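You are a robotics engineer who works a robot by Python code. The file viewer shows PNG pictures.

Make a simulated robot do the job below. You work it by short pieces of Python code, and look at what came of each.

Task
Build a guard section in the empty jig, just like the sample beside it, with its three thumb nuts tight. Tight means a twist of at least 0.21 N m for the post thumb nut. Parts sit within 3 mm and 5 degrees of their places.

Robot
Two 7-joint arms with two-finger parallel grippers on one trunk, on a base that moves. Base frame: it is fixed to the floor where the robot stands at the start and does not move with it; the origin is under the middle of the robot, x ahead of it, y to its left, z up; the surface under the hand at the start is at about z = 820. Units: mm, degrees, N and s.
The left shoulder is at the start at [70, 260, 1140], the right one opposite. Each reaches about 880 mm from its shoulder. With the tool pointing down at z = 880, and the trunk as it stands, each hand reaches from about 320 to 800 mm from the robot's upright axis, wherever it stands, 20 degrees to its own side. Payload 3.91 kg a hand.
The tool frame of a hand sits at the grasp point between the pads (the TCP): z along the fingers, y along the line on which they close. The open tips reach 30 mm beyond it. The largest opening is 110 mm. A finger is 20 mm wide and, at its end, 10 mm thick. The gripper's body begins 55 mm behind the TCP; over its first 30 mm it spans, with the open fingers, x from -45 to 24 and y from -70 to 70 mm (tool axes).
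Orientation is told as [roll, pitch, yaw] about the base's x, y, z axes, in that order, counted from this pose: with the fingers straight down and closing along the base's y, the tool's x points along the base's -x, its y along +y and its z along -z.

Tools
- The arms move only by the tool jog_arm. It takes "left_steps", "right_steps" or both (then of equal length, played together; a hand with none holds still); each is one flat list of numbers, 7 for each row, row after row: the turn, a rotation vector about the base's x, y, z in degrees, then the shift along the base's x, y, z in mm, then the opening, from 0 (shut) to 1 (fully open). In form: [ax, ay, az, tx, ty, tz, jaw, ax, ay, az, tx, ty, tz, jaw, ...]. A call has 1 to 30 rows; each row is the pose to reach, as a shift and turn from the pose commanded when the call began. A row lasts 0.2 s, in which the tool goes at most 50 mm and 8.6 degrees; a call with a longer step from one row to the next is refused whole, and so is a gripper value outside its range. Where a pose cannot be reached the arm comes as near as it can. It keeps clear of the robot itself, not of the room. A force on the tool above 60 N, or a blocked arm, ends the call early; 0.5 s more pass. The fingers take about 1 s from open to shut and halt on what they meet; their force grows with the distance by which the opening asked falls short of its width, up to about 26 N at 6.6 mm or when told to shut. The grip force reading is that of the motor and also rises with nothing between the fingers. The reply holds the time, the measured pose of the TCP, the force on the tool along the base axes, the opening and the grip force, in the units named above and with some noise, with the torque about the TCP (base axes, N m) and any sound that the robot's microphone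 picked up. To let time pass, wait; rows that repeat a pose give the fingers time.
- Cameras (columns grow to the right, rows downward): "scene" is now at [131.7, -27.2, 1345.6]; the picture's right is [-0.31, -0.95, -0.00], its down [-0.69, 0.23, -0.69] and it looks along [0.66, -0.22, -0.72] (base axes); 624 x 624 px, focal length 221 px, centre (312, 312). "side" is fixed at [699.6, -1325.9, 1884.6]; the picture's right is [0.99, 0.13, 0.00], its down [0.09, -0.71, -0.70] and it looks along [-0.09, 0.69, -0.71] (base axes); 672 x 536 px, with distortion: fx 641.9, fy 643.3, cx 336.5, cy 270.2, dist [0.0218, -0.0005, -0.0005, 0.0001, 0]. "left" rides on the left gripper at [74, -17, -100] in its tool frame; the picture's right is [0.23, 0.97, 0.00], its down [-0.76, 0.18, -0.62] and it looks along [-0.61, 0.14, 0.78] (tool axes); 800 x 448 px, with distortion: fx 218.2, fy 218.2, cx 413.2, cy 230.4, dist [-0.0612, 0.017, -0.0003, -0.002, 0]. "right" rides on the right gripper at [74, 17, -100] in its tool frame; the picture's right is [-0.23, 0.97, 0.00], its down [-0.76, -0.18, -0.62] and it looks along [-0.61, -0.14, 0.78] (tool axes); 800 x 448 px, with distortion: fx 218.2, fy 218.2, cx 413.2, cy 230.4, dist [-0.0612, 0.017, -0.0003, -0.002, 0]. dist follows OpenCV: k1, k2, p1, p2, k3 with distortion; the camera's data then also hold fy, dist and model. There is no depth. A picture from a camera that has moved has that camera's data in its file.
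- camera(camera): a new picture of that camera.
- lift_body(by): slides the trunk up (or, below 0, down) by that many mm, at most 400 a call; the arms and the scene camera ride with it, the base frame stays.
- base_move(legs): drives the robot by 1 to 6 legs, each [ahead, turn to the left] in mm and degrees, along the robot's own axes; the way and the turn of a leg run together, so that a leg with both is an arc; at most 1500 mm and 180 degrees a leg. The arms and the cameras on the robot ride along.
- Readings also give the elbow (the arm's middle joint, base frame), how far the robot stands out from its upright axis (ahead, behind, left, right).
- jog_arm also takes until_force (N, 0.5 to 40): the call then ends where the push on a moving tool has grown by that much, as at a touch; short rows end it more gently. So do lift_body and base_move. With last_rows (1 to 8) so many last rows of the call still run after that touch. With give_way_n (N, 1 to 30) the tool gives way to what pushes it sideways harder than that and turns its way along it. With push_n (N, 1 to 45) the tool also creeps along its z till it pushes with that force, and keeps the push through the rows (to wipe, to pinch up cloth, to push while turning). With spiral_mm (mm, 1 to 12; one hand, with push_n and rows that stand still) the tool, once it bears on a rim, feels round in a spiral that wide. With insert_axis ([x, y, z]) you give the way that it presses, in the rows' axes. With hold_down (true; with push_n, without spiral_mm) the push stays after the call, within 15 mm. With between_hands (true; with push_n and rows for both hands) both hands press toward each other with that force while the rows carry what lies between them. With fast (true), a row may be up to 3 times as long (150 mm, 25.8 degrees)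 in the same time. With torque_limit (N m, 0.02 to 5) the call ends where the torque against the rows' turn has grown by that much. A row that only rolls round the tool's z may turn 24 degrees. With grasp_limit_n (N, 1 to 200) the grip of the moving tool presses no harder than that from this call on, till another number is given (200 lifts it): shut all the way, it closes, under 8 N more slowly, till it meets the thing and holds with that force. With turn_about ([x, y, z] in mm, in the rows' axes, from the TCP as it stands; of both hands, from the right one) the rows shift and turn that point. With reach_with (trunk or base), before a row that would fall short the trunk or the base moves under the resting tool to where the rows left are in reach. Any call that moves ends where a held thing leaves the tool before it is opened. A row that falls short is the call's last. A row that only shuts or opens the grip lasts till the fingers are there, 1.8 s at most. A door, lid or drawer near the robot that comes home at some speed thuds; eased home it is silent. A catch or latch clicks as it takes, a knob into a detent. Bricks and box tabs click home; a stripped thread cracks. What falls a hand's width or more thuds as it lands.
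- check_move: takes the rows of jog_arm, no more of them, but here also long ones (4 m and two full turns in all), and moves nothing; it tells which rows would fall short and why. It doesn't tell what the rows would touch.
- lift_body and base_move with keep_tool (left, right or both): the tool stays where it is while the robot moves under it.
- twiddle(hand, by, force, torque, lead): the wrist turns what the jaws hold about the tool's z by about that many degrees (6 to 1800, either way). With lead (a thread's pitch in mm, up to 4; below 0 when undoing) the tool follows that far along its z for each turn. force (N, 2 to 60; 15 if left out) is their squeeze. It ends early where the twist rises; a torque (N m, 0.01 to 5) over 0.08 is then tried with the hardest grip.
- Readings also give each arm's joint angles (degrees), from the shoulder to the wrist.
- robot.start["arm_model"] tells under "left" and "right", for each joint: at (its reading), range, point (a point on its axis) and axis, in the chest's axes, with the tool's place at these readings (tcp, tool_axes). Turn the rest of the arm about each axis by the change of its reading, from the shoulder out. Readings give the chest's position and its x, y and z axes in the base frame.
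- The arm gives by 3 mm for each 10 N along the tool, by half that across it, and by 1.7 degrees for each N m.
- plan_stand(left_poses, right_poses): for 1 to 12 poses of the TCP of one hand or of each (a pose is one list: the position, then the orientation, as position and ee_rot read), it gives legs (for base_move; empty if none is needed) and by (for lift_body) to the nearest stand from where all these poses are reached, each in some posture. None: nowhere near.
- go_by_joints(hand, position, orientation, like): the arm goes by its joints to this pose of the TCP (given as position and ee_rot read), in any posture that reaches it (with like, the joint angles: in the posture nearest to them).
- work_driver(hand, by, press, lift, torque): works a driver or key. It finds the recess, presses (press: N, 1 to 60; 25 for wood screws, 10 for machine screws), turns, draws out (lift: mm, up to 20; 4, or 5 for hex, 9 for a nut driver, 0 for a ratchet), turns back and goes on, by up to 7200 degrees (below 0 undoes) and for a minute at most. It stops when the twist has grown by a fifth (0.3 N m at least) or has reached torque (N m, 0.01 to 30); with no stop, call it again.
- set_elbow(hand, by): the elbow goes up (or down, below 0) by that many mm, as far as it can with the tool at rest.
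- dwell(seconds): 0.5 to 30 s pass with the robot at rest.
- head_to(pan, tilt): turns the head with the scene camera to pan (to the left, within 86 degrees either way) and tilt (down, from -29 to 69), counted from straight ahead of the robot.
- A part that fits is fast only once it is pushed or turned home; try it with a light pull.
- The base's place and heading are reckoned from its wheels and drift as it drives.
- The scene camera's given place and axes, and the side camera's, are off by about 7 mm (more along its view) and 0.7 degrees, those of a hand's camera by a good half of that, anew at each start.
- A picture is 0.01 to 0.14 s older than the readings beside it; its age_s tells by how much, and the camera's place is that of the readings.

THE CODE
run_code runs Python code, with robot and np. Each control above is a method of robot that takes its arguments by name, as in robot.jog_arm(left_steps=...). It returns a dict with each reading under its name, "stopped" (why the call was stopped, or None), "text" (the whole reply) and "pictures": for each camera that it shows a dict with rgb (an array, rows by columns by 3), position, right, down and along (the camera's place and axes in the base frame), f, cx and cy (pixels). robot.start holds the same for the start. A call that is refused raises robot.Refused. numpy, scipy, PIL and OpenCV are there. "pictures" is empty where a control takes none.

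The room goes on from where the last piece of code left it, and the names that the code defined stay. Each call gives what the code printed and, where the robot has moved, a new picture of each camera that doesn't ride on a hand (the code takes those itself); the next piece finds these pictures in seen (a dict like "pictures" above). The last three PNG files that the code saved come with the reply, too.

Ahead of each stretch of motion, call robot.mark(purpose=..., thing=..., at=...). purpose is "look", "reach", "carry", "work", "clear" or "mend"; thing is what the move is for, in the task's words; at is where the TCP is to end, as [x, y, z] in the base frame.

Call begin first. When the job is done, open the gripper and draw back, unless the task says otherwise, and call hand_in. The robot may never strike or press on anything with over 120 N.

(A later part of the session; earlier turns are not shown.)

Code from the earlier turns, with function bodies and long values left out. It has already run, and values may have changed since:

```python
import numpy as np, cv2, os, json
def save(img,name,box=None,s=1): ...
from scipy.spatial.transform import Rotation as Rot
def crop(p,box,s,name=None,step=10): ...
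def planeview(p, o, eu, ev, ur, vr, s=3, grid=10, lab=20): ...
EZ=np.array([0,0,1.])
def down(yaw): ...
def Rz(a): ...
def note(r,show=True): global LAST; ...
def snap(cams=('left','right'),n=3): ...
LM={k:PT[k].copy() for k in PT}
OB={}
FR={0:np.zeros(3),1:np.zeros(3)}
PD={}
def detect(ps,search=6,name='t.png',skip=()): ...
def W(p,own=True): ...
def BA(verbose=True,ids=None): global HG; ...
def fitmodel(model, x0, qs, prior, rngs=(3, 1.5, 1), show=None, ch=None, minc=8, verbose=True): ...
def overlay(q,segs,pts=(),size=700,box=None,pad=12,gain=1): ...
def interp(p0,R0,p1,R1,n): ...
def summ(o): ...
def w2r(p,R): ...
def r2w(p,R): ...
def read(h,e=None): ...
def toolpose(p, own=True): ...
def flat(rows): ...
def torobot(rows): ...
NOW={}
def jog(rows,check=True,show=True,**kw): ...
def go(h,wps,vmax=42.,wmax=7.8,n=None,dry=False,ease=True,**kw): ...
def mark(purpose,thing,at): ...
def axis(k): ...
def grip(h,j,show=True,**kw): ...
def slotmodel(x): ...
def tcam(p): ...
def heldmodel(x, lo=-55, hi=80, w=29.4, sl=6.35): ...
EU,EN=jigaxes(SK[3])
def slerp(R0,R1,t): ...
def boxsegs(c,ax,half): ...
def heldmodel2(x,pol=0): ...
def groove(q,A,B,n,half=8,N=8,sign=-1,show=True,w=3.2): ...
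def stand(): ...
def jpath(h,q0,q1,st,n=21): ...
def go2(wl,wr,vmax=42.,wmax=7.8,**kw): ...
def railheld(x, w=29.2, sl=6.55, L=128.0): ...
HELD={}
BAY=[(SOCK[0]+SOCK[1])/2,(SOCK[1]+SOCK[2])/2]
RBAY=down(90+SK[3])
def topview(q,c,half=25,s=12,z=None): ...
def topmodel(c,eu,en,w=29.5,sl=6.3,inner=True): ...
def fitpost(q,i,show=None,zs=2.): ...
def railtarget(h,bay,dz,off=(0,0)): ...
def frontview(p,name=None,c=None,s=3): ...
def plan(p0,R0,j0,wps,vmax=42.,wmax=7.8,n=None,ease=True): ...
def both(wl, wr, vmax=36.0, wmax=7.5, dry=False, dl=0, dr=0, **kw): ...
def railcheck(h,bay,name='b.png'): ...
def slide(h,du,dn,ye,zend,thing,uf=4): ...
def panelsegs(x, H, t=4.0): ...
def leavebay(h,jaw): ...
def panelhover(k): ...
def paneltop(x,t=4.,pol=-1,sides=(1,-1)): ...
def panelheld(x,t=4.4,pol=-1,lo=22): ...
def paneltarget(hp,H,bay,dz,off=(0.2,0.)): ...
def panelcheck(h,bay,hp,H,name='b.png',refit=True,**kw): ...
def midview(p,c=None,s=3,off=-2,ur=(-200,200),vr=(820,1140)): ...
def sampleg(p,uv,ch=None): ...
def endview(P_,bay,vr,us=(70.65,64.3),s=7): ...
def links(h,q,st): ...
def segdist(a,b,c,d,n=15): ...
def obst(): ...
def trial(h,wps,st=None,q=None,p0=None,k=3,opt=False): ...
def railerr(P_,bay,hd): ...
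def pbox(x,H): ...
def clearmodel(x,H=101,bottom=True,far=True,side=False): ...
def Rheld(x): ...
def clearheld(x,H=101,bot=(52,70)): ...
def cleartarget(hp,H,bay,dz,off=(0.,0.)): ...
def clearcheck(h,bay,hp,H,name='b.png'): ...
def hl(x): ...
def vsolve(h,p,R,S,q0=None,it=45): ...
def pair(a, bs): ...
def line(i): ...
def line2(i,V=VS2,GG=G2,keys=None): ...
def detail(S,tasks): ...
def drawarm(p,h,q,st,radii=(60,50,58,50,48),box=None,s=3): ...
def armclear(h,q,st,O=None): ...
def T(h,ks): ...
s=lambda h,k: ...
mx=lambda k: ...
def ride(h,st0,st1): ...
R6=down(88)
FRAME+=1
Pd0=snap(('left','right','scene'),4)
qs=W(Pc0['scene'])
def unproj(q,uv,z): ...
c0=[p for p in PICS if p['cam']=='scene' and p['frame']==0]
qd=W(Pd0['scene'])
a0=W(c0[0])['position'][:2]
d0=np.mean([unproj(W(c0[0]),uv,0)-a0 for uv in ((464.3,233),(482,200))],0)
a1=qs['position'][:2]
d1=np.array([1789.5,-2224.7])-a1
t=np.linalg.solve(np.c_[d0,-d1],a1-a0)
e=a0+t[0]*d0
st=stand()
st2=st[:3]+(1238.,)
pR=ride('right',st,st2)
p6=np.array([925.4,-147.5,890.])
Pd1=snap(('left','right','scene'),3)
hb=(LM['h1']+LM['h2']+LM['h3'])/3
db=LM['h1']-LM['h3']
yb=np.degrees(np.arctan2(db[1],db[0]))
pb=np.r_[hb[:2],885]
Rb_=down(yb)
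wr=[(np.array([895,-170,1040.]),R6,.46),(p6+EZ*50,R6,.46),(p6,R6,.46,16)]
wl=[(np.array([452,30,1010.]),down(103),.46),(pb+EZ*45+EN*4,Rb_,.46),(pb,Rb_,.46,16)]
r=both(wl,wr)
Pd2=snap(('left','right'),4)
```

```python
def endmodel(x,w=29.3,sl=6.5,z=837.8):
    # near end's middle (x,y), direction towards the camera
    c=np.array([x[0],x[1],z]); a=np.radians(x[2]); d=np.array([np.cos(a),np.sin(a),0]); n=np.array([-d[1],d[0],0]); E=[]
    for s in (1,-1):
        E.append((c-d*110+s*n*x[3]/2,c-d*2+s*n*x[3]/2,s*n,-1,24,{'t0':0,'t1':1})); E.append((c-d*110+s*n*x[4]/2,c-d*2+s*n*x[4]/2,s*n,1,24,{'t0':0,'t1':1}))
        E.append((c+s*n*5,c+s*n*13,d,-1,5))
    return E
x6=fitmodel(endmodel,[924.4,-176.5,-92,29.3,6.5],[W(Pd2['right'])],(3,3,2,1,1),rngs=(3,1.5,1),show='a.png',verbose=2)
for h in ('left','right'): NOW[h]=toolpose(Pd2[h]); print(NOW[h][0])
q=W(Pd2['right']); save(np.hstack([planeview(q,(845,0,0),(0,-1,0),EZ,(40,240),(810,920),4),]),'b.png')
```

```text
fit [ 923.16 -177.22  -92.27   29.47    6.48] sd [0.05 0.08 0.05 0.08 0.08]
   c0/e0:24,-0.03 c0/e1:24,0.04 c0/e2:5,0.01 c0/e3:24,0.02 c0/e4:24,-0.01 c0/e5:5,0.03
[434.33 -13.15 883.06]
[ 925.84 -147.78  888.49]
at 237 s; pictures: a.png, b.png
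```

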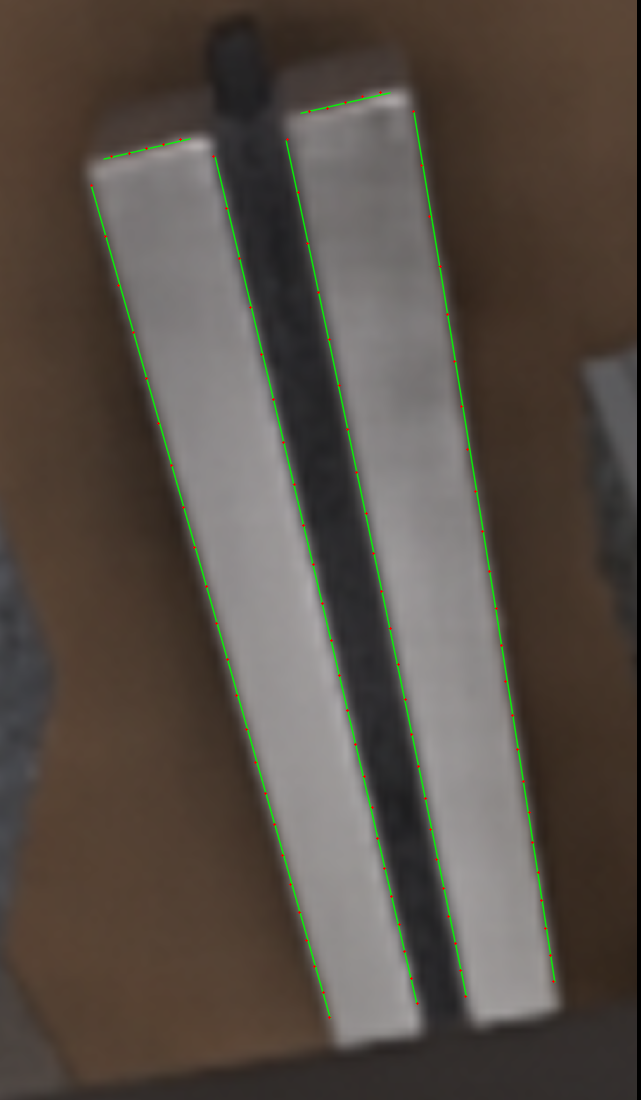

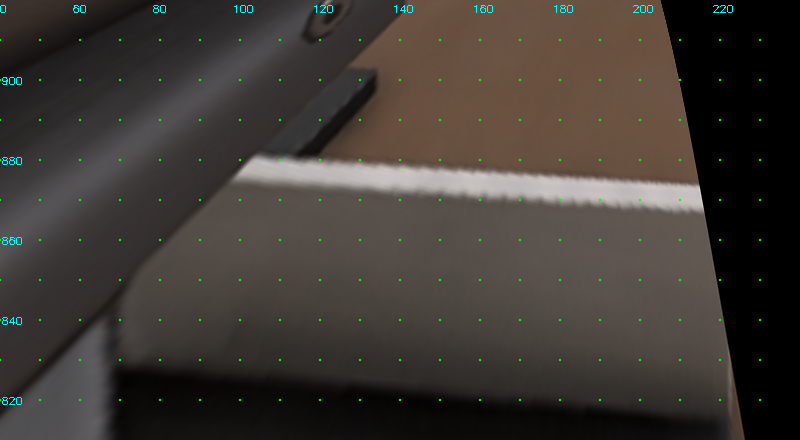

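```python
a=np.radians(87.73); pg=np.r_[x6[:2]+31*np.array([np.cos(a),np.sin(a)]),851.7]; Rg=down(87.73)
trial('right',[(pg,Rg,.46,10)],k=9)
mark('reach','top rail (left bay)',pg)
r=go('right',[(pg,Rg,.46)],vmax=10,until_force=5)
print(armclear('right',r['right_joint angles'],stand()))
def railheld2(x,w=29.3,sl=6.5):
    R=Rot.from_euler('zy',x[3:5],degrees=True).as_matrix(); d,n=R[:,0],R[:,1]; c=np.array([0,x[1],x[2]]); e=x[0]; E=[]
    for s in (1,-1):
        E.append((c+d*14+s*n*w/2,c+d*(e-2)+s*n*w/2,s*n,-1,10,{'t0':0,'t1':1}))
        E.append((c+d*(-45)+s*n*sl/2,c+d*(e-2)+s*n*sl/2,s*n,1,30,{'t0':0,'t1':1}))
        E.append((c+d*e+s*n*5,c+d*e+s*n*13,d,-1,6))
    return E
if not r['stopped']:
    r=grip('right',0)
    Pd3=snap(('right',),4)['right']
    h0=fitmodel(railheld2,[31,0,13.8,0,0],[tcam(Pd3)],(3,1,.3,1,.1),rngs=(2,1.5,1),show='a.png')
```

```text
[ 926 -147  882] [  89    0 -130   36  -63   31   83] m 17 j3 err 0.0 self 200 (60, 'wr/samp2')
   [ 924 -146  852] [  86   -2 -133   32  -60   32   83] m 14 j3 err 0.0 self 195 (52, 'wr/samp2')
t=238.9 stop=None
 L p=[438.4, -8.7, 882.9] e=[0.3, 0.3, 92.8] F=[-0.4, 0.0, 1.0] T=[0.01, -0.03, 0.01] w=50.4 g=0.2 q=[97, 30, -125, 131, -62, -14, -119]
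 R p=[927.5, -143.4, 850.6] e=[0.0, 0.2, 87.6] F=[0.4, 0.6, 0.7] T=[-0.02, 0.03, 0.0] w=50.4 g=0.0 q=[86, -2, -133, 31, -61, 33, 83]
 base [279.6, -411.0, 37.2] chest [279.0, -412.3, 1237.7]
 right joints allow a turn about the tool's z of: [100.0, -270.0]
 stops so far: 1, the hardest at 64 N
  right aim [ 924.39 -146.25  851.7 ] read [ 923.38 -146.38  850.6 ] rot err [-0.2   0.01 -0.03]
(50, 'wr/samp2')
t=239.9 stop=None
 L p=[438.4, -8.8, 883.0] e=[0.3, 0.3, 92.8] F=[0.3, -0.1, -0.3] T=[0.02, 0.0, 0.02] w=50.4 g=0.1 q=[97, 30, -125, 131, -62, -14, -119]
 R p=[927.8, -143.1, 850.5] e=[0.0, 0.1, 87.6] F=[0.4, 0.1, 0.8] T=[-0.07, -0.02, 0.0] w=29.4 g=26.3 q=[85, -2, -133, 30, -61, 33, 83]
 base [279.6, -411.0, 37.2] chest [279.0, -412.3, 1237.7]
 left_mean force: [-0.07, 0.12, -0.1]
 right_mean force: [0.1, -0.15, 0.46]
 right joints allow a turn about the tool's z of: [100.0, -270.0]
 stops so far: 1, the hardest at 64 N
  right aim [ 924.39 -146.25  851.7 ] read [ 923.68 -146.08  850.5 ] rot err [-0.1   0.   -0.03]
fit [31.14  0.06 13.65 -0.18  0.02] sd [0.12 0.04 0.33 0.07 0.1 ]
at 240 s; pictures: scene, side, a.png
```

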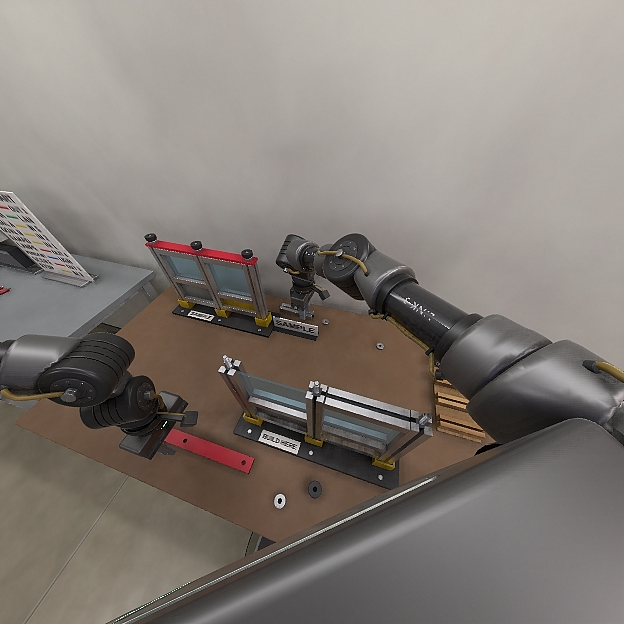

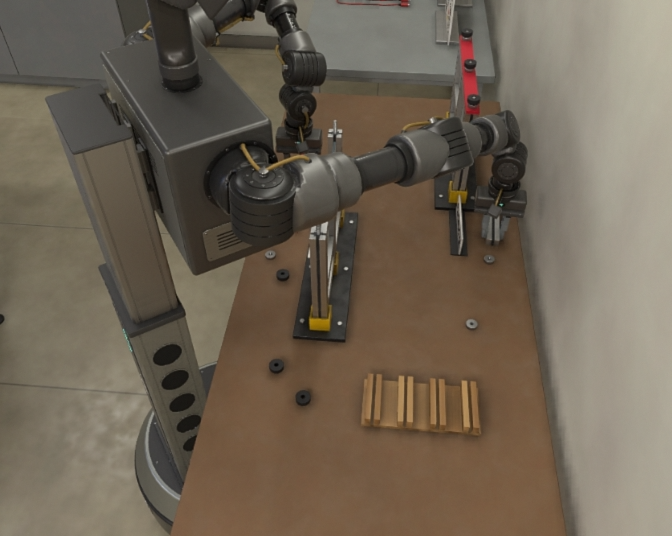

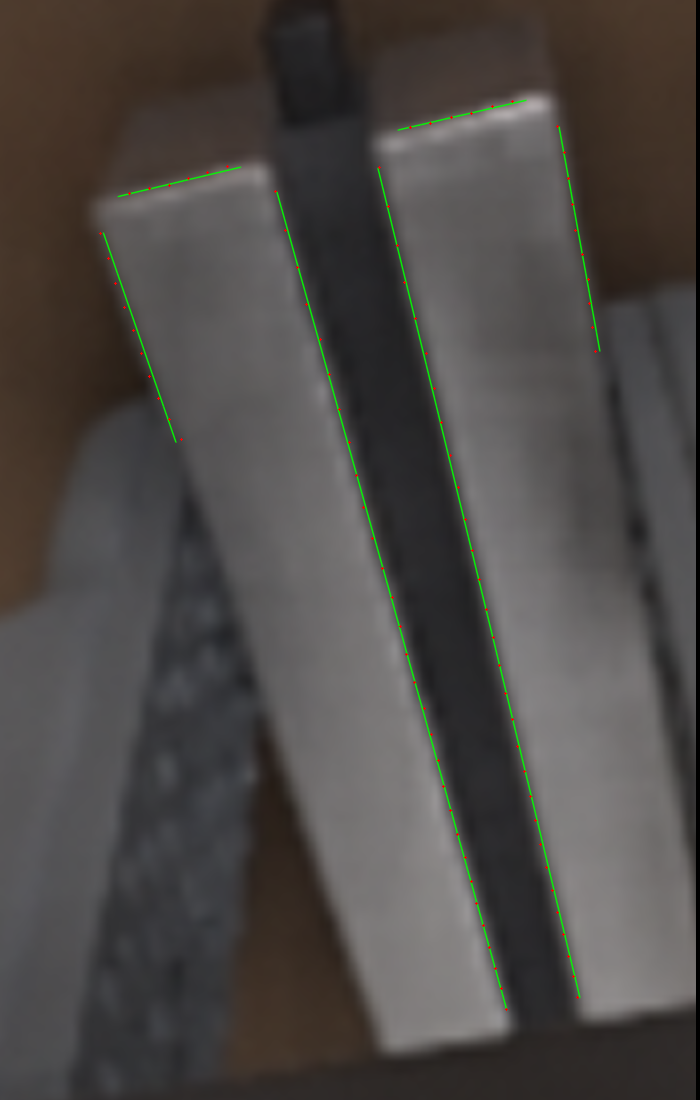

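```python
h0=np.array([31.2,0.1,13.65,-0.1,0]); HELD['right']=h0
def railtarget2(hd,bay,dz,off=(0,0)):
    R=Rz(180)@RBAY@Rz(hd[3]); m=np.array([0,hd[1],hd[2]+20])+Rot.from_euler('zy',hd[3:5],degrees=True).as_matrix()[:,0]*(hd[0]-64)
    return BAY[bay]+EU*off[0]+EN*off[1]+EZ*dz-R@m,R
a,Ra=railtarget2(h0,0,42); print(a,(Ra@Rot.from_euler('zy',h0[3:5],degrees=True).as_matrix())[:,0]@EN)
pr,Rr=NOW['right']
wr=[(pr+EZ*25,Rr,0,20),(np.array([914,-160,955.]),down(92),0),(np.array([850,-215,1060.]),down(130),0),(np.array([755,-235,1150.]),down(185),0),(np.array([645,-215,1172.]),down(238),0),(np.r_[a[0]+25,a[1]-1,a[2]+6],down(268),0),(a,Ra,0,22)]
trial('right',wr,k=3,opt=True); go('right',wr,wmax=8.3,dry=True);
```

```text
[ 545.13 -200.92 1161.25] -0.003490651415223638
   [ 924 -146  862] [  86   -1 -130   32  -63   31   82] m 17 j3 err 0.0 self 196 (53, 'wr/samp2')
   [ 915 -159  951] [  99    7 -126   54  -66   27   86] m 18 j5 err 0.0 self 211 (88, 'wr/samp2')
   [ 877 -197 1027] [ 113   15 -126   79  -64   27   78] m 20 j5 err 0.0 self 214 (119, 'fl/samp2')
   [ 838 -219 1074] [ 121   17 -126   92  -63   28   63] m 21 j3 err 0.0 self 211 (139, 'upper/post2')
   [ 799 -230 1119] [ 128   18 -125  101  -62   32   47] m 22 j3 err 0.0 self 205 (151, 'upper/post2')
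   [ 758 -235 1149] [ 134   17 -123  107  -60   34   31] m 24 j5 err 0.0 self 199 (159, 'upper/post2')
   [ 712 -230 1163] [ 137   14 -120  112  -58   36   16] m 26 j5 err 0.0 self 191 (162, 'upper/post2')
   [ 663 -219 1171] [ 138   10 -116  115  -55   37    2] m 29 j5 err 0.0 self 180 (153, 'fl/post0')
   [ 612 -208 1171] [ 139    6 -111  117  -53   37  -12] m 27 j4 err 0.0 self 153 (126, 'fl/post0')
   [ 553 -201 1163] [ 138    1 -105  119  -52   35  -20] m 24 j2 err 0.0 self 119 (104, 'fl/post0')
   [ 545 -201 1161] [ 138    0 -104  119  -52   35  -20] m 23 j2 err 0.0 self 114 (102, 'fl/post0')
28 rows every row is in reach
at 240 s; pictures: scene, side
```

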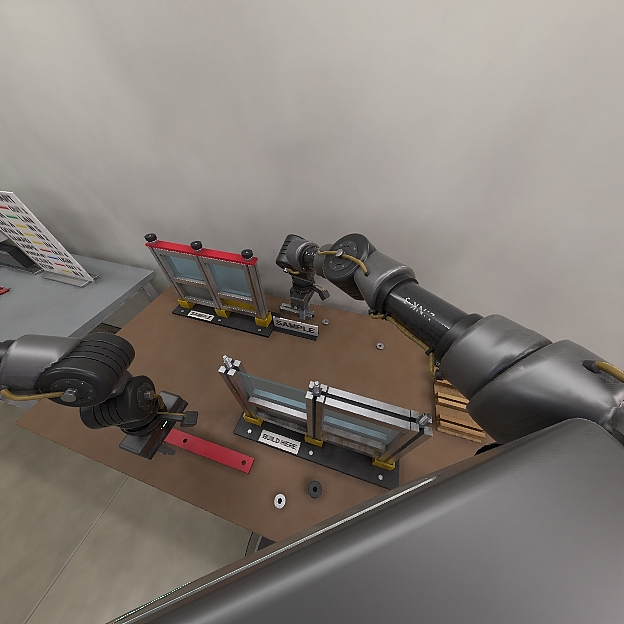

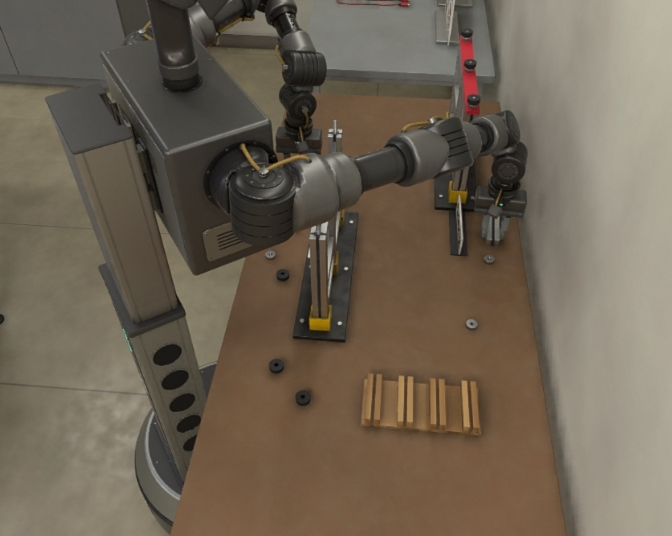

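```python
def railtarget2(hd,bay,dz,off=(0,0)):
    R=Rz(180)@RBAY@Rz(-hd[3]); m=np.array([0,hd[1],hd[2]+20])+Rot.from_euler('zy',hd[3:5],degrees=True).as_matrix()[:,0]*(hd[0]-64)
    return BAY[bay]+EU*off[0]+EN*off[1]+EZ*dz-R@m,R
a,Ra=railtarget2(h0,0,42); wr[-1]=(a,Ra,0,22)
mark('carry','top rail (left bay)',a-EZ*62)
r=go('right',wr,wmax=8.3)
Pd4=snap(('right','scene'),5)
detect(list(Pd4.values()),search=5,name=None); BA(0); print({c:(list(OB[p['id']]),PD.get(p['id'])) for c,p in Pd4.items()})
sg=[(e[0],e[1]) for e in railheld2(h0)]
save(np.hstack([overlay(tcam(p),sg,size=900,box=(330,40,480,270)) for p in (Pd3,Pd4['right'])]),'a.png')
save(midview(Pd4['scene'],off=-15,ur=(-200,30),vr=(1040,1180),s=5),'c.png')
xp=fitpost(W(Pd4['right']),0,'b.png',zs=.6)
```

```text
t=245.9 stop=None
 L p=[438.3, -8.7, 882.8] e=[0.3, 0.3, 92.8] F=[0.1, 0.1, -0.3] T=[-0.06, -0.01, 0.01] w=50.4 g=0.0 q=[97, 30, -125, 131, -62, -14, -119]
 R p=[548.6, -198.0, 1162.4] e=[0.1, -0.2, -88.1] F=[-0.1, -0.9, -1.1] T=[0.06, 0.01, 0.02] w=29.3 g=25.8 q=[136, 0, -101, 119, -56, 35, -20]
 base [279.6, -411.0, 37.2] chest [279.0, -412.2, 1238.1]
 right joints allow a turn about the tool's z of: [190.0, -150.0]
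 stops so far: 1, the hardest at 64 N
  right aim [ 545.24 -200.91 1161.25] read [ 544.57 -201.66 1162.4 ] rot err [-0.2  -0.11 -0.14]
{'right': (['h3', 'j1f', 'j2f', 'w1', 'w2', 'w3'], array([ 0.02, -0.04,  0.1 ,  0.91, -0.46,  0.14])), 'scene': (['h2', 'h3', 'j1n', 'j2n', 'j3n', 'n1', 's1', 'w1', 'w2', 'w3'], array([-0.03,  0.01, -0.02,  0.09,  0.15, -0.17]))}
fit [   0.51   -0.31 1083.34    0.69] sd [0.07 0.07 0.55 0.21]
at 246 s; pictures: scene, side, a.png, c.png, b.png
```

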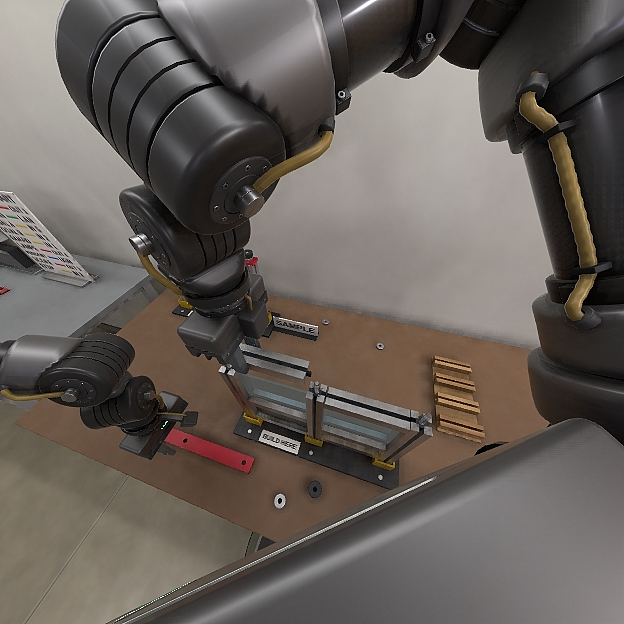

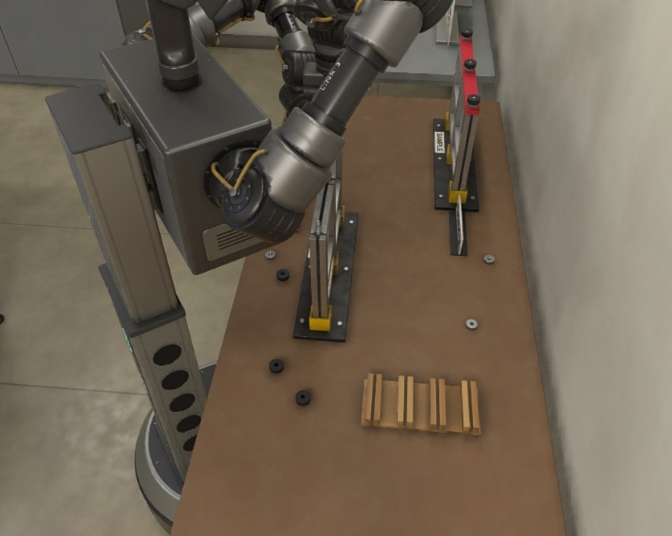

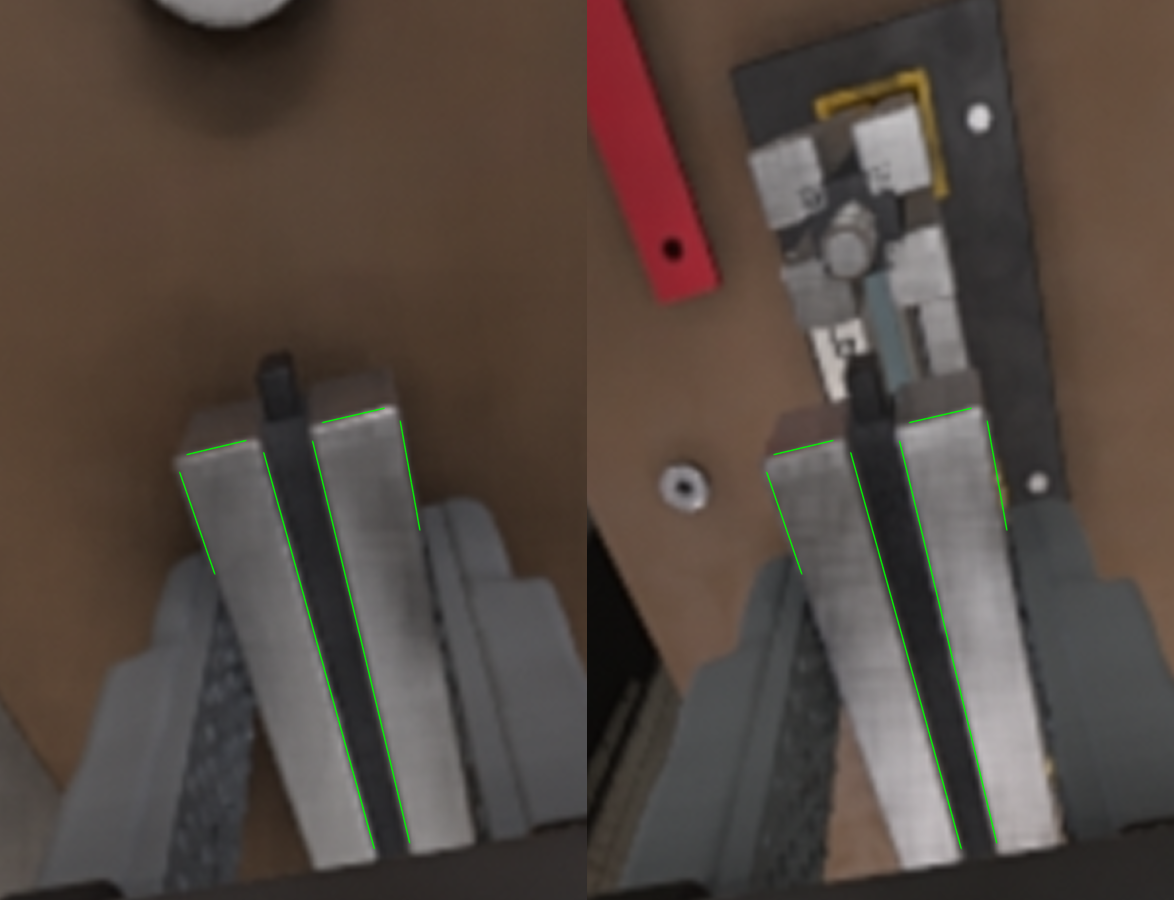

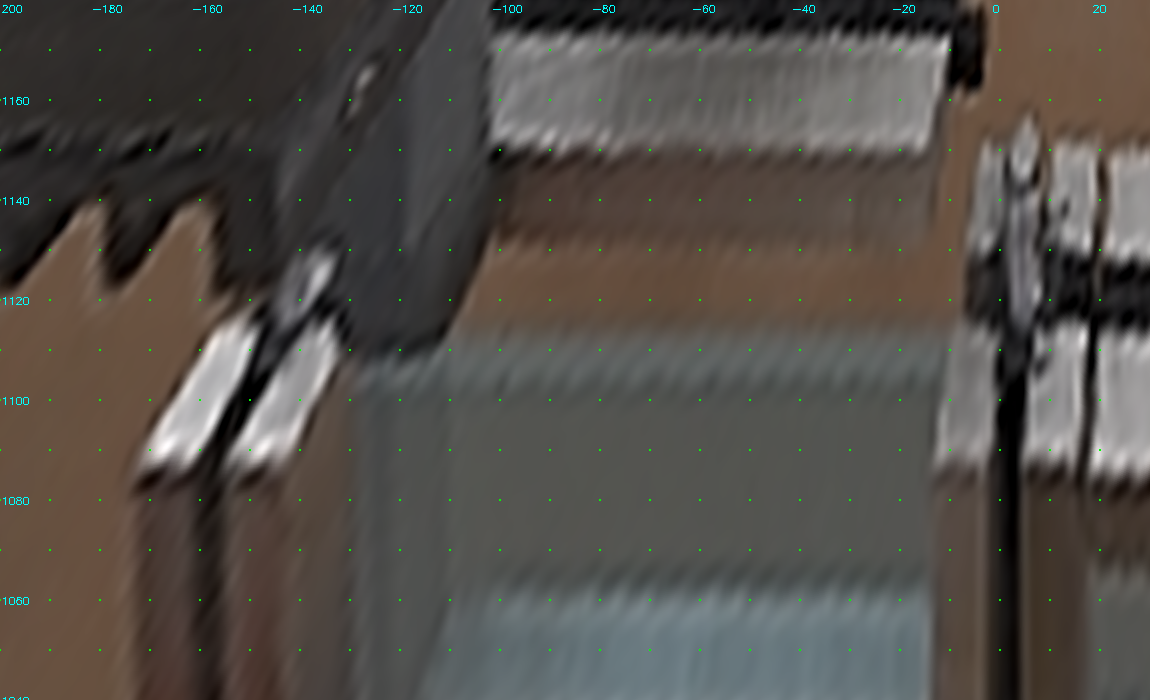

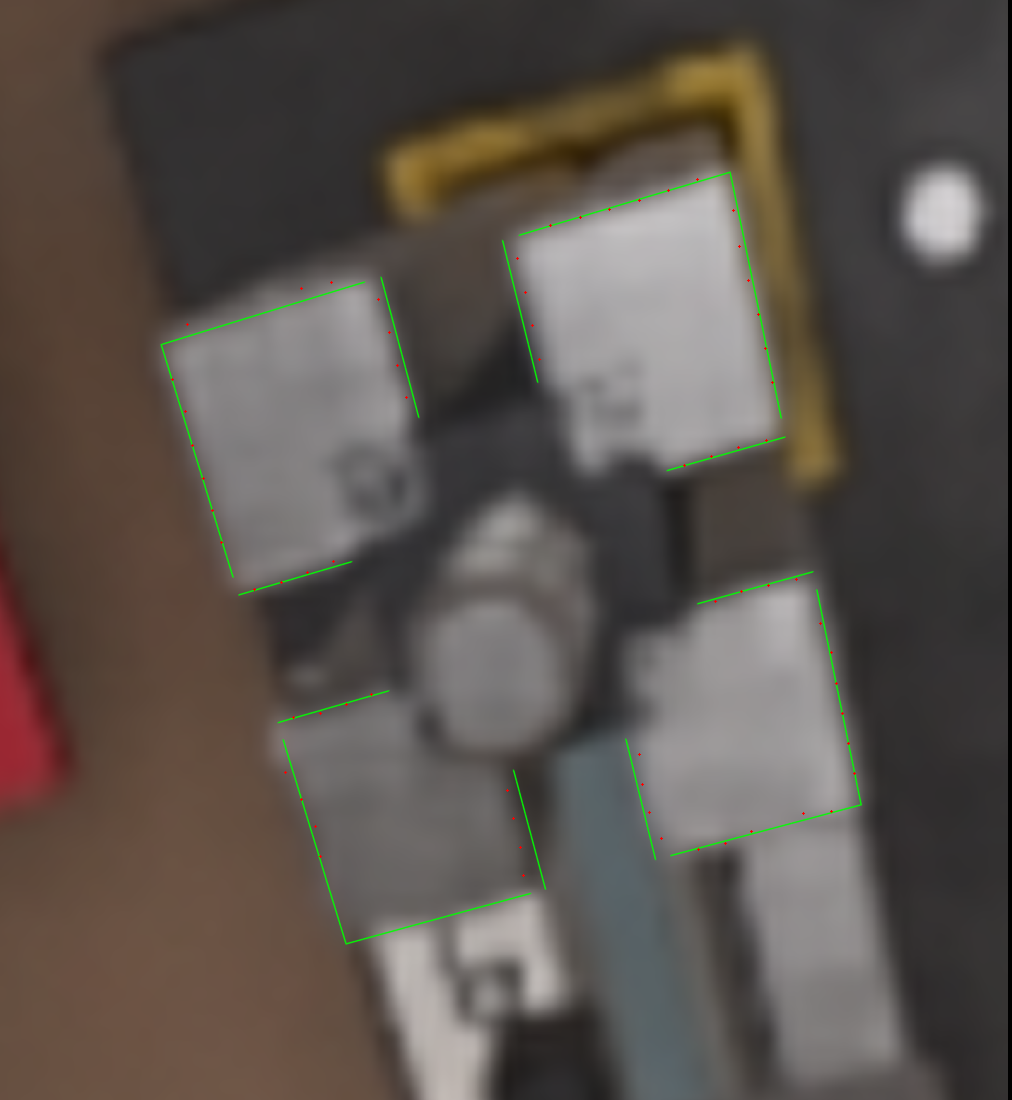

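```python
def railerr2(P_,bay,hd,name=None):
    q=W(P_); p,R=toolpose(P_); xp=fitpost(q,bay,name,zs=.2)
    Rh=R@Rot.from_euler('zy',hd[3:5],degrees=True).as_matrix()
    ctr=p+R@np.array([0,hd[1],hd[2]])+Rh[:,0]*(hd[0]-64); e=ctr+Rh[:,0]*64
    ye=np.degrees(np.arctan2(-Rh[:,0]@EN,-Rh[:,0]@EU)); pitch=np.degrees(np.arcsin(-Rh[2,0]))
    du=(ctr-BAY[bay])@EU-xp[0]; dn=(e-BAY[bay])@EN-xp[1]; dc=(ctr-BAY[bay])@EN-xp[1]
    print('EU %.2f EN near end %.2f middle %.2f yaw %.2f pitch %.2f clear %.1f'%(du,dn,dc,ye,pitch,e[2]-20-xp[2])); return du,dn,dc,ye
du,dn,dc,ye=railerr2(Pd4['right'],0,h0)
NOW['right']=p,R=toolpose(Pd4['right'])
b,Rb2=railtarget2(h0,0,4,(0.2,-.2))
r=go('right',[(b,Rb2,0,10)],show=False)
Pd5=snap(('right',),5)['right']
detect([Pd5],search=4,name=None); BA(0); print(list(OB[Pd5['id']]),PD.get(Pd5['id']))
du,dn,dc,ye=railerr2(Pd5,0,h0,'b.png'); NOW['right']=toolpose(Pd5)
```

```text
fit [   0.5    -0.3  1083.41    0.66] sd [0.07 0.07 0.56 0.21]
EU -0.21 EN near end 0.77 middle 0.49 yaw -0.24 pitch 0.20 clear 44.2
['h3', 'j1f', 'w1', 'w2', 'w3'] [ 0.08  0.05 -0.07  0.43 -0.6   0.08]
fit [   0.57   -0.   1084.33    0.33] sd [0.05 0.09 0.42 0.2 ]
EU -0.75 EN near end 0.85 middle 0.69 yaw -0.14 pitch -0.36 clear 5.4
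at 247 s; pictures: scene, side, b.png
```

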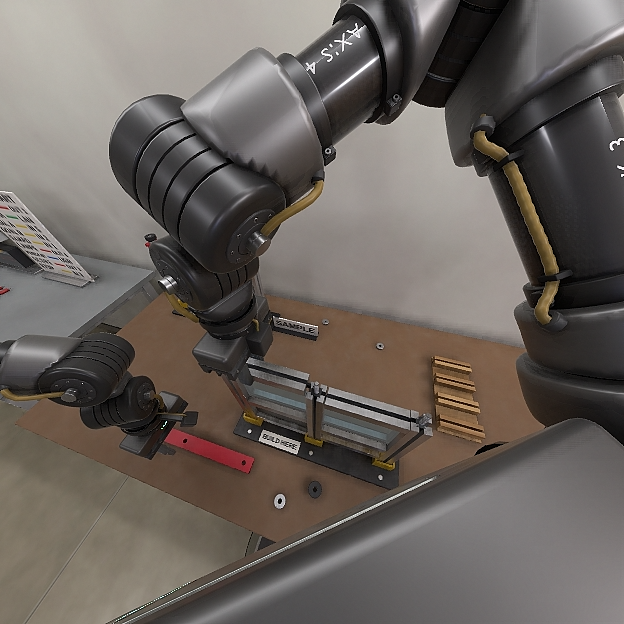

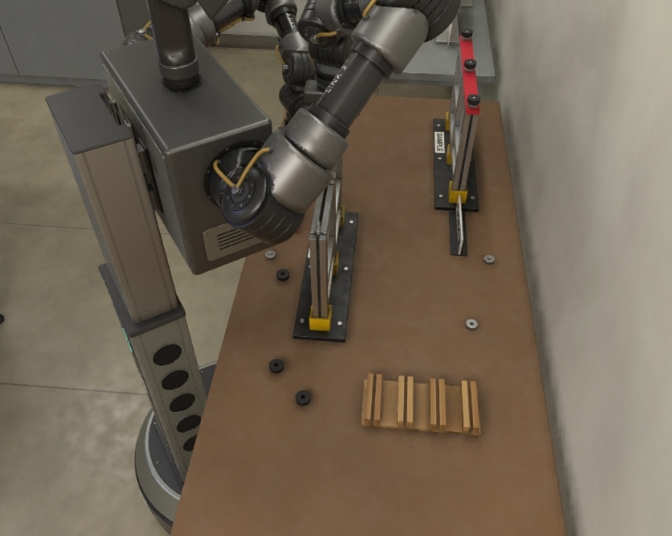

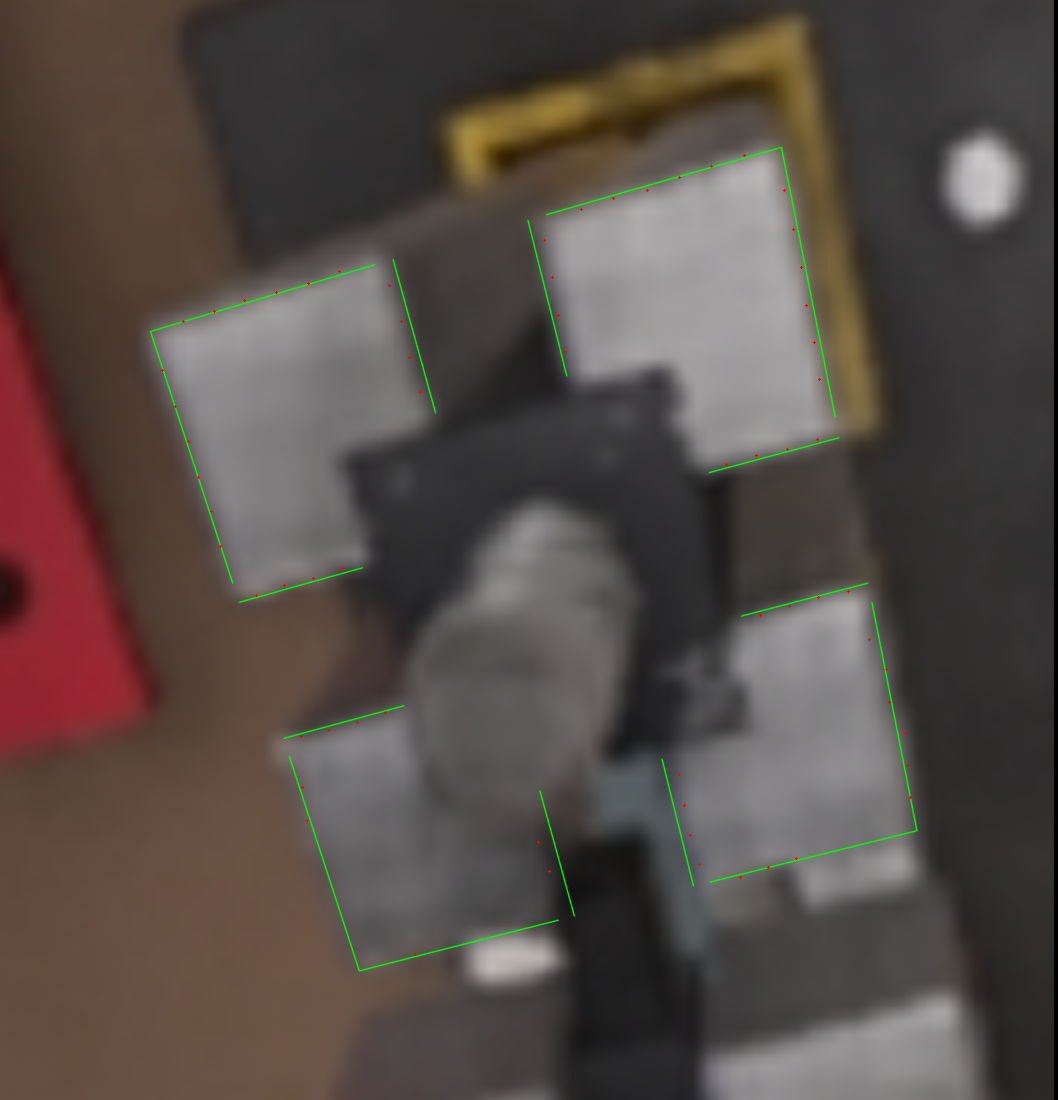

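```python
r=slide('right',-0.5,0.65,0.,1096,'top rail (left bay)',uf=3.5)
Pd6=snap(('right','scene'),4)
detect([Pd6['right'],Pd6['scene']],search=4,name=None); BA(0); print(toolpose(Pd6['right'])[0])
save(midview(Pd6['scene'],off=-15,ur=(-200,60),vr=(1030,1150),s=5),'c.png')
save(crop(Pd6['right'],(300,20,490,270),5,step=0),'a.png')
```

```text
t=249.4 stop=stopped in row 6 (right hand): the force on the tool changed by as much as was asked; the commanded pose now lies on the row's line, as far along as the tool got
 L p=[438.5, -8.7, 882.8] e=[0.3, 0.3, 92.8] F=[-0.4, -0.4, 0.5] T=[0.03, 0.0, -0.01] w=50.4 g=0.0 q=[97, 30, -125, 131, -62, -14, -119]
 R p=[549.6, -197.3, 1100.8] e=[-0.1, 0.3, -88.3] F=[-0.4, 0.2, -0.4] T=[0.04, 0.0, -0.02] w=29.3 g=25.6 q=[129, -2, -104, 122, -55, 24, -17]
 base [279.6, -411.0, 37.2] chest [280.2, -412.8, 1238.3]
 right joints allow a turn about the tool's z of: [190.0, -150.0]
 stops so far: 1, the hardest at 64 N
 stopped in row 6 (right hand): the force on the tool changed by as much as was asked; the commanded pose now lies on the row's line, as far along as the tool got
  right aim [ 545.41 -201.31 1096.  ] read [ 545.77 -200.84 1100.8 ] rot err [-0.06 -0.02 -0.2 ]
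[ 545.87 -200.93 1098.86]
at 249 s; pictures: scene, side, c.png, a.png
```

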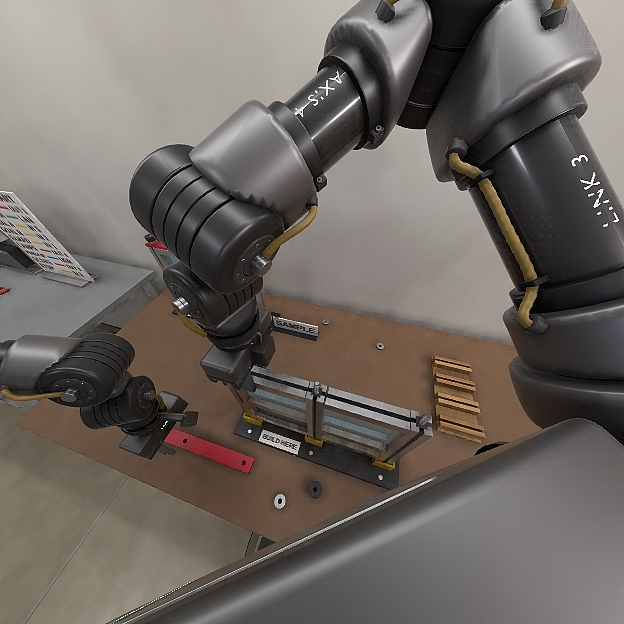

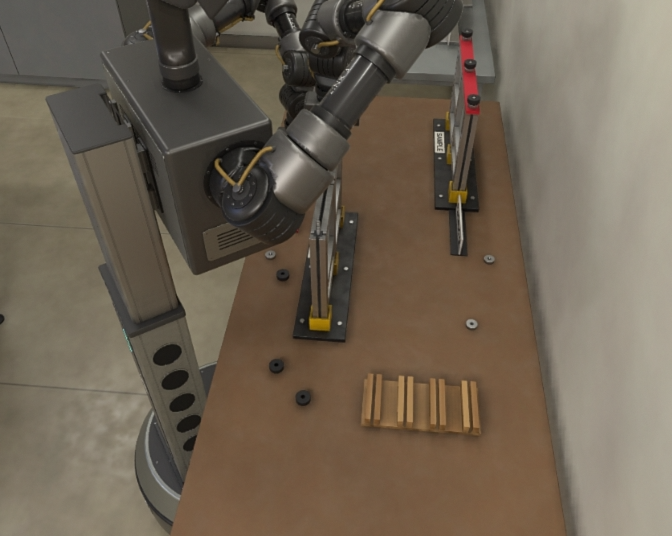

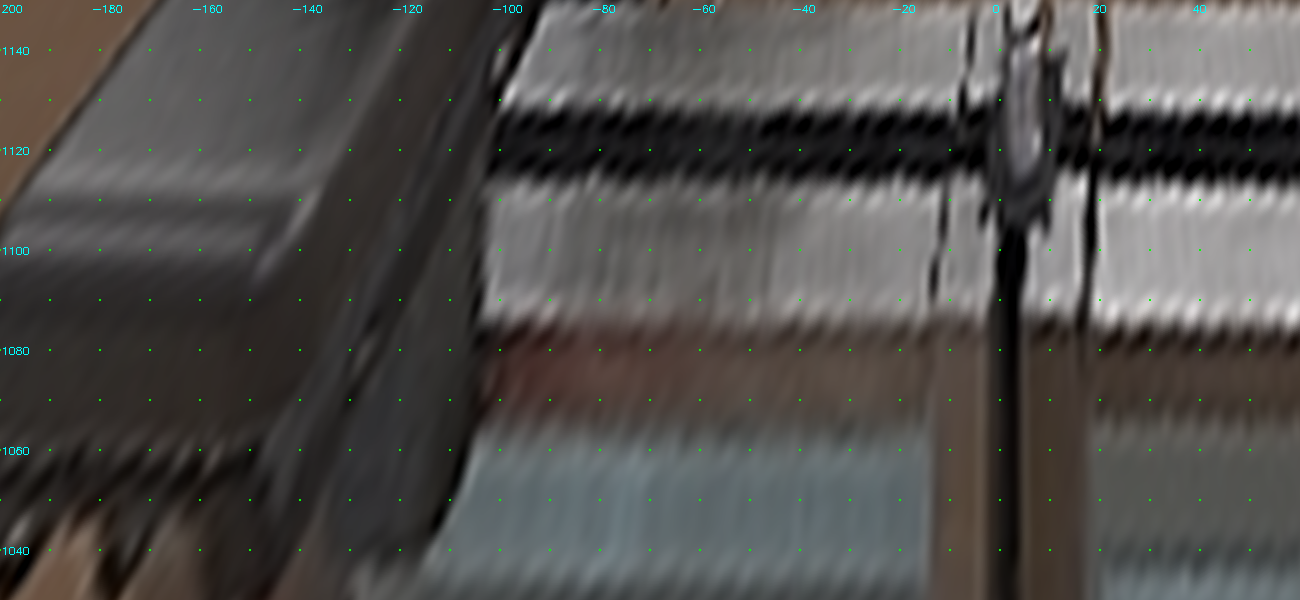

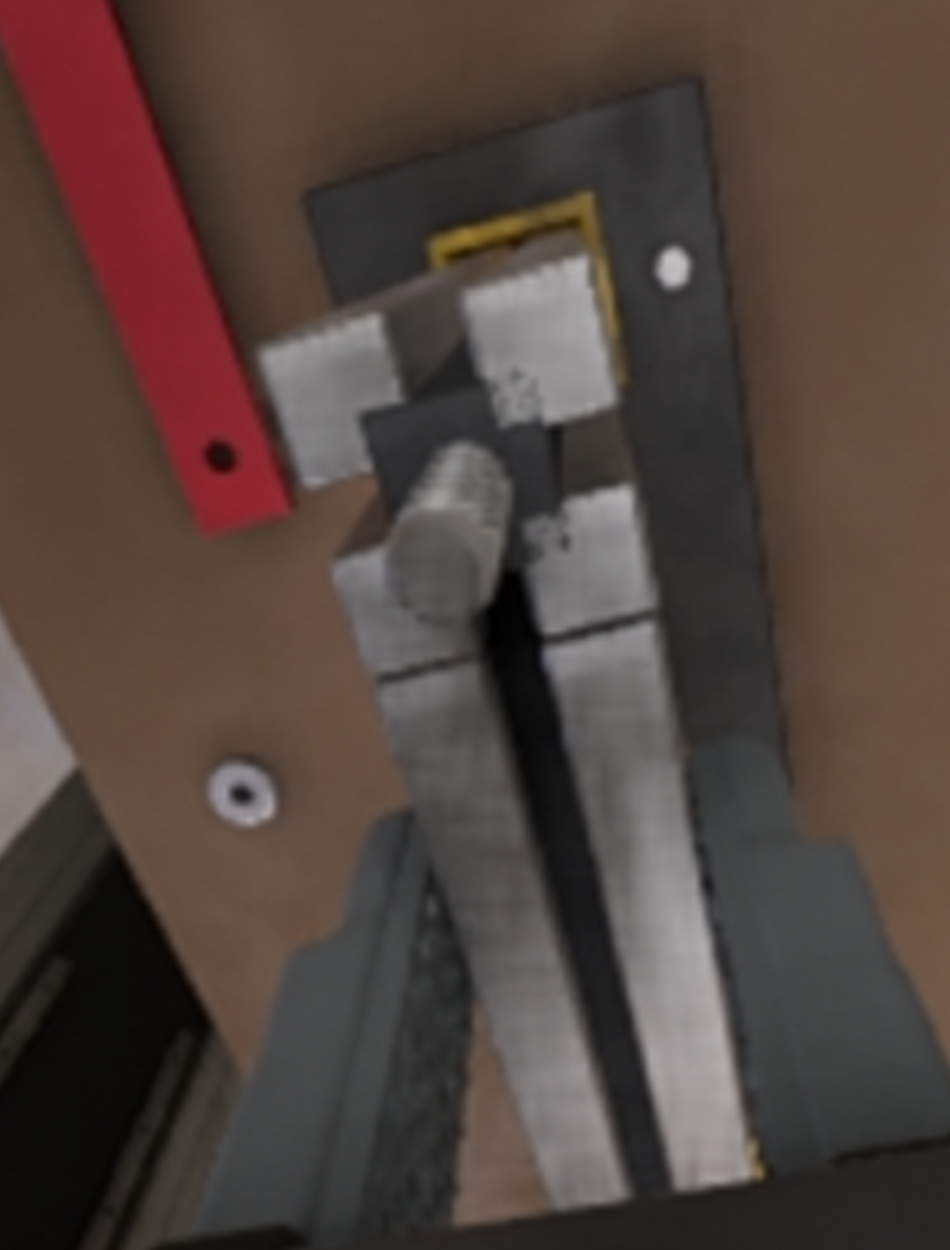

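```python
mark('clear','top rail (left bay)',NOW['right'][0]+EZ*45)
r=grip('right',.42,show=False)
Pd7=snap(('left','right','scene'),5)
detect(list(Pd7.values()),search=4,name=None); BA(0)
for h in ('left','right'): NOW[h]=toolpose(Pd7[h]); print(NOW[h][0])
RED=(1.,-1.,0.)
def circ(c,r,pol,n=24,ax=(np.array([1.,0,0]),np.array([0,1.,0])),a0=0,a1=360,**o):
    E=[]
    for a in np.radians(np.linspace(a0,a1,n,endpoint=(a1-a0)<360)):
        u=np.cos(a)*ax[0]+np.sin(a)*ax[1]; t=-np.sin(a)*ax[0]+np.cos(a)*ax[1]; m=np.array(c)+u*r
        E.append((m-t*.3,m+t*.3,u,pol,1,dict(t0=.5,t1=.5,**o)))
    return E
def redbar(x,z=825.8):
    c=np.array([x[0],x[1],z]); a=np.radians(x[2]); d=np.array([np.cos(a),np.sin(a),0]); n=np.array([-d[1],d[0],0]); E=[]
    for s in (1,-1): E.append((c-d*90+s*n*x[3]/2,c+d*85+s*n*x[3]/2,s*n,-1,40,{'t0':0,'t1':1}))
    return E+circ(c,x[4],1)
xb=fitmodel(redbar,[434,-14.2,92.68,30,4.5],[W(Pd7['left'])],(3,3,1,1,1),rngs=(2,1.2,1),ch=RED,show='a.png')
save(crop(Pd7['left'],(385,160,440,205),18,step=0),'b.png')
```

```text
[434.23 -13.12 883.04]
[ 545.62 -200.74 1098.81]
fit [433.94 -13.87  92.55  30.25   4.44] sd [0.03 0.09 0.03 0.06 0.06]
at 250 s; pictures: scene, side, a.png, b.png
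```

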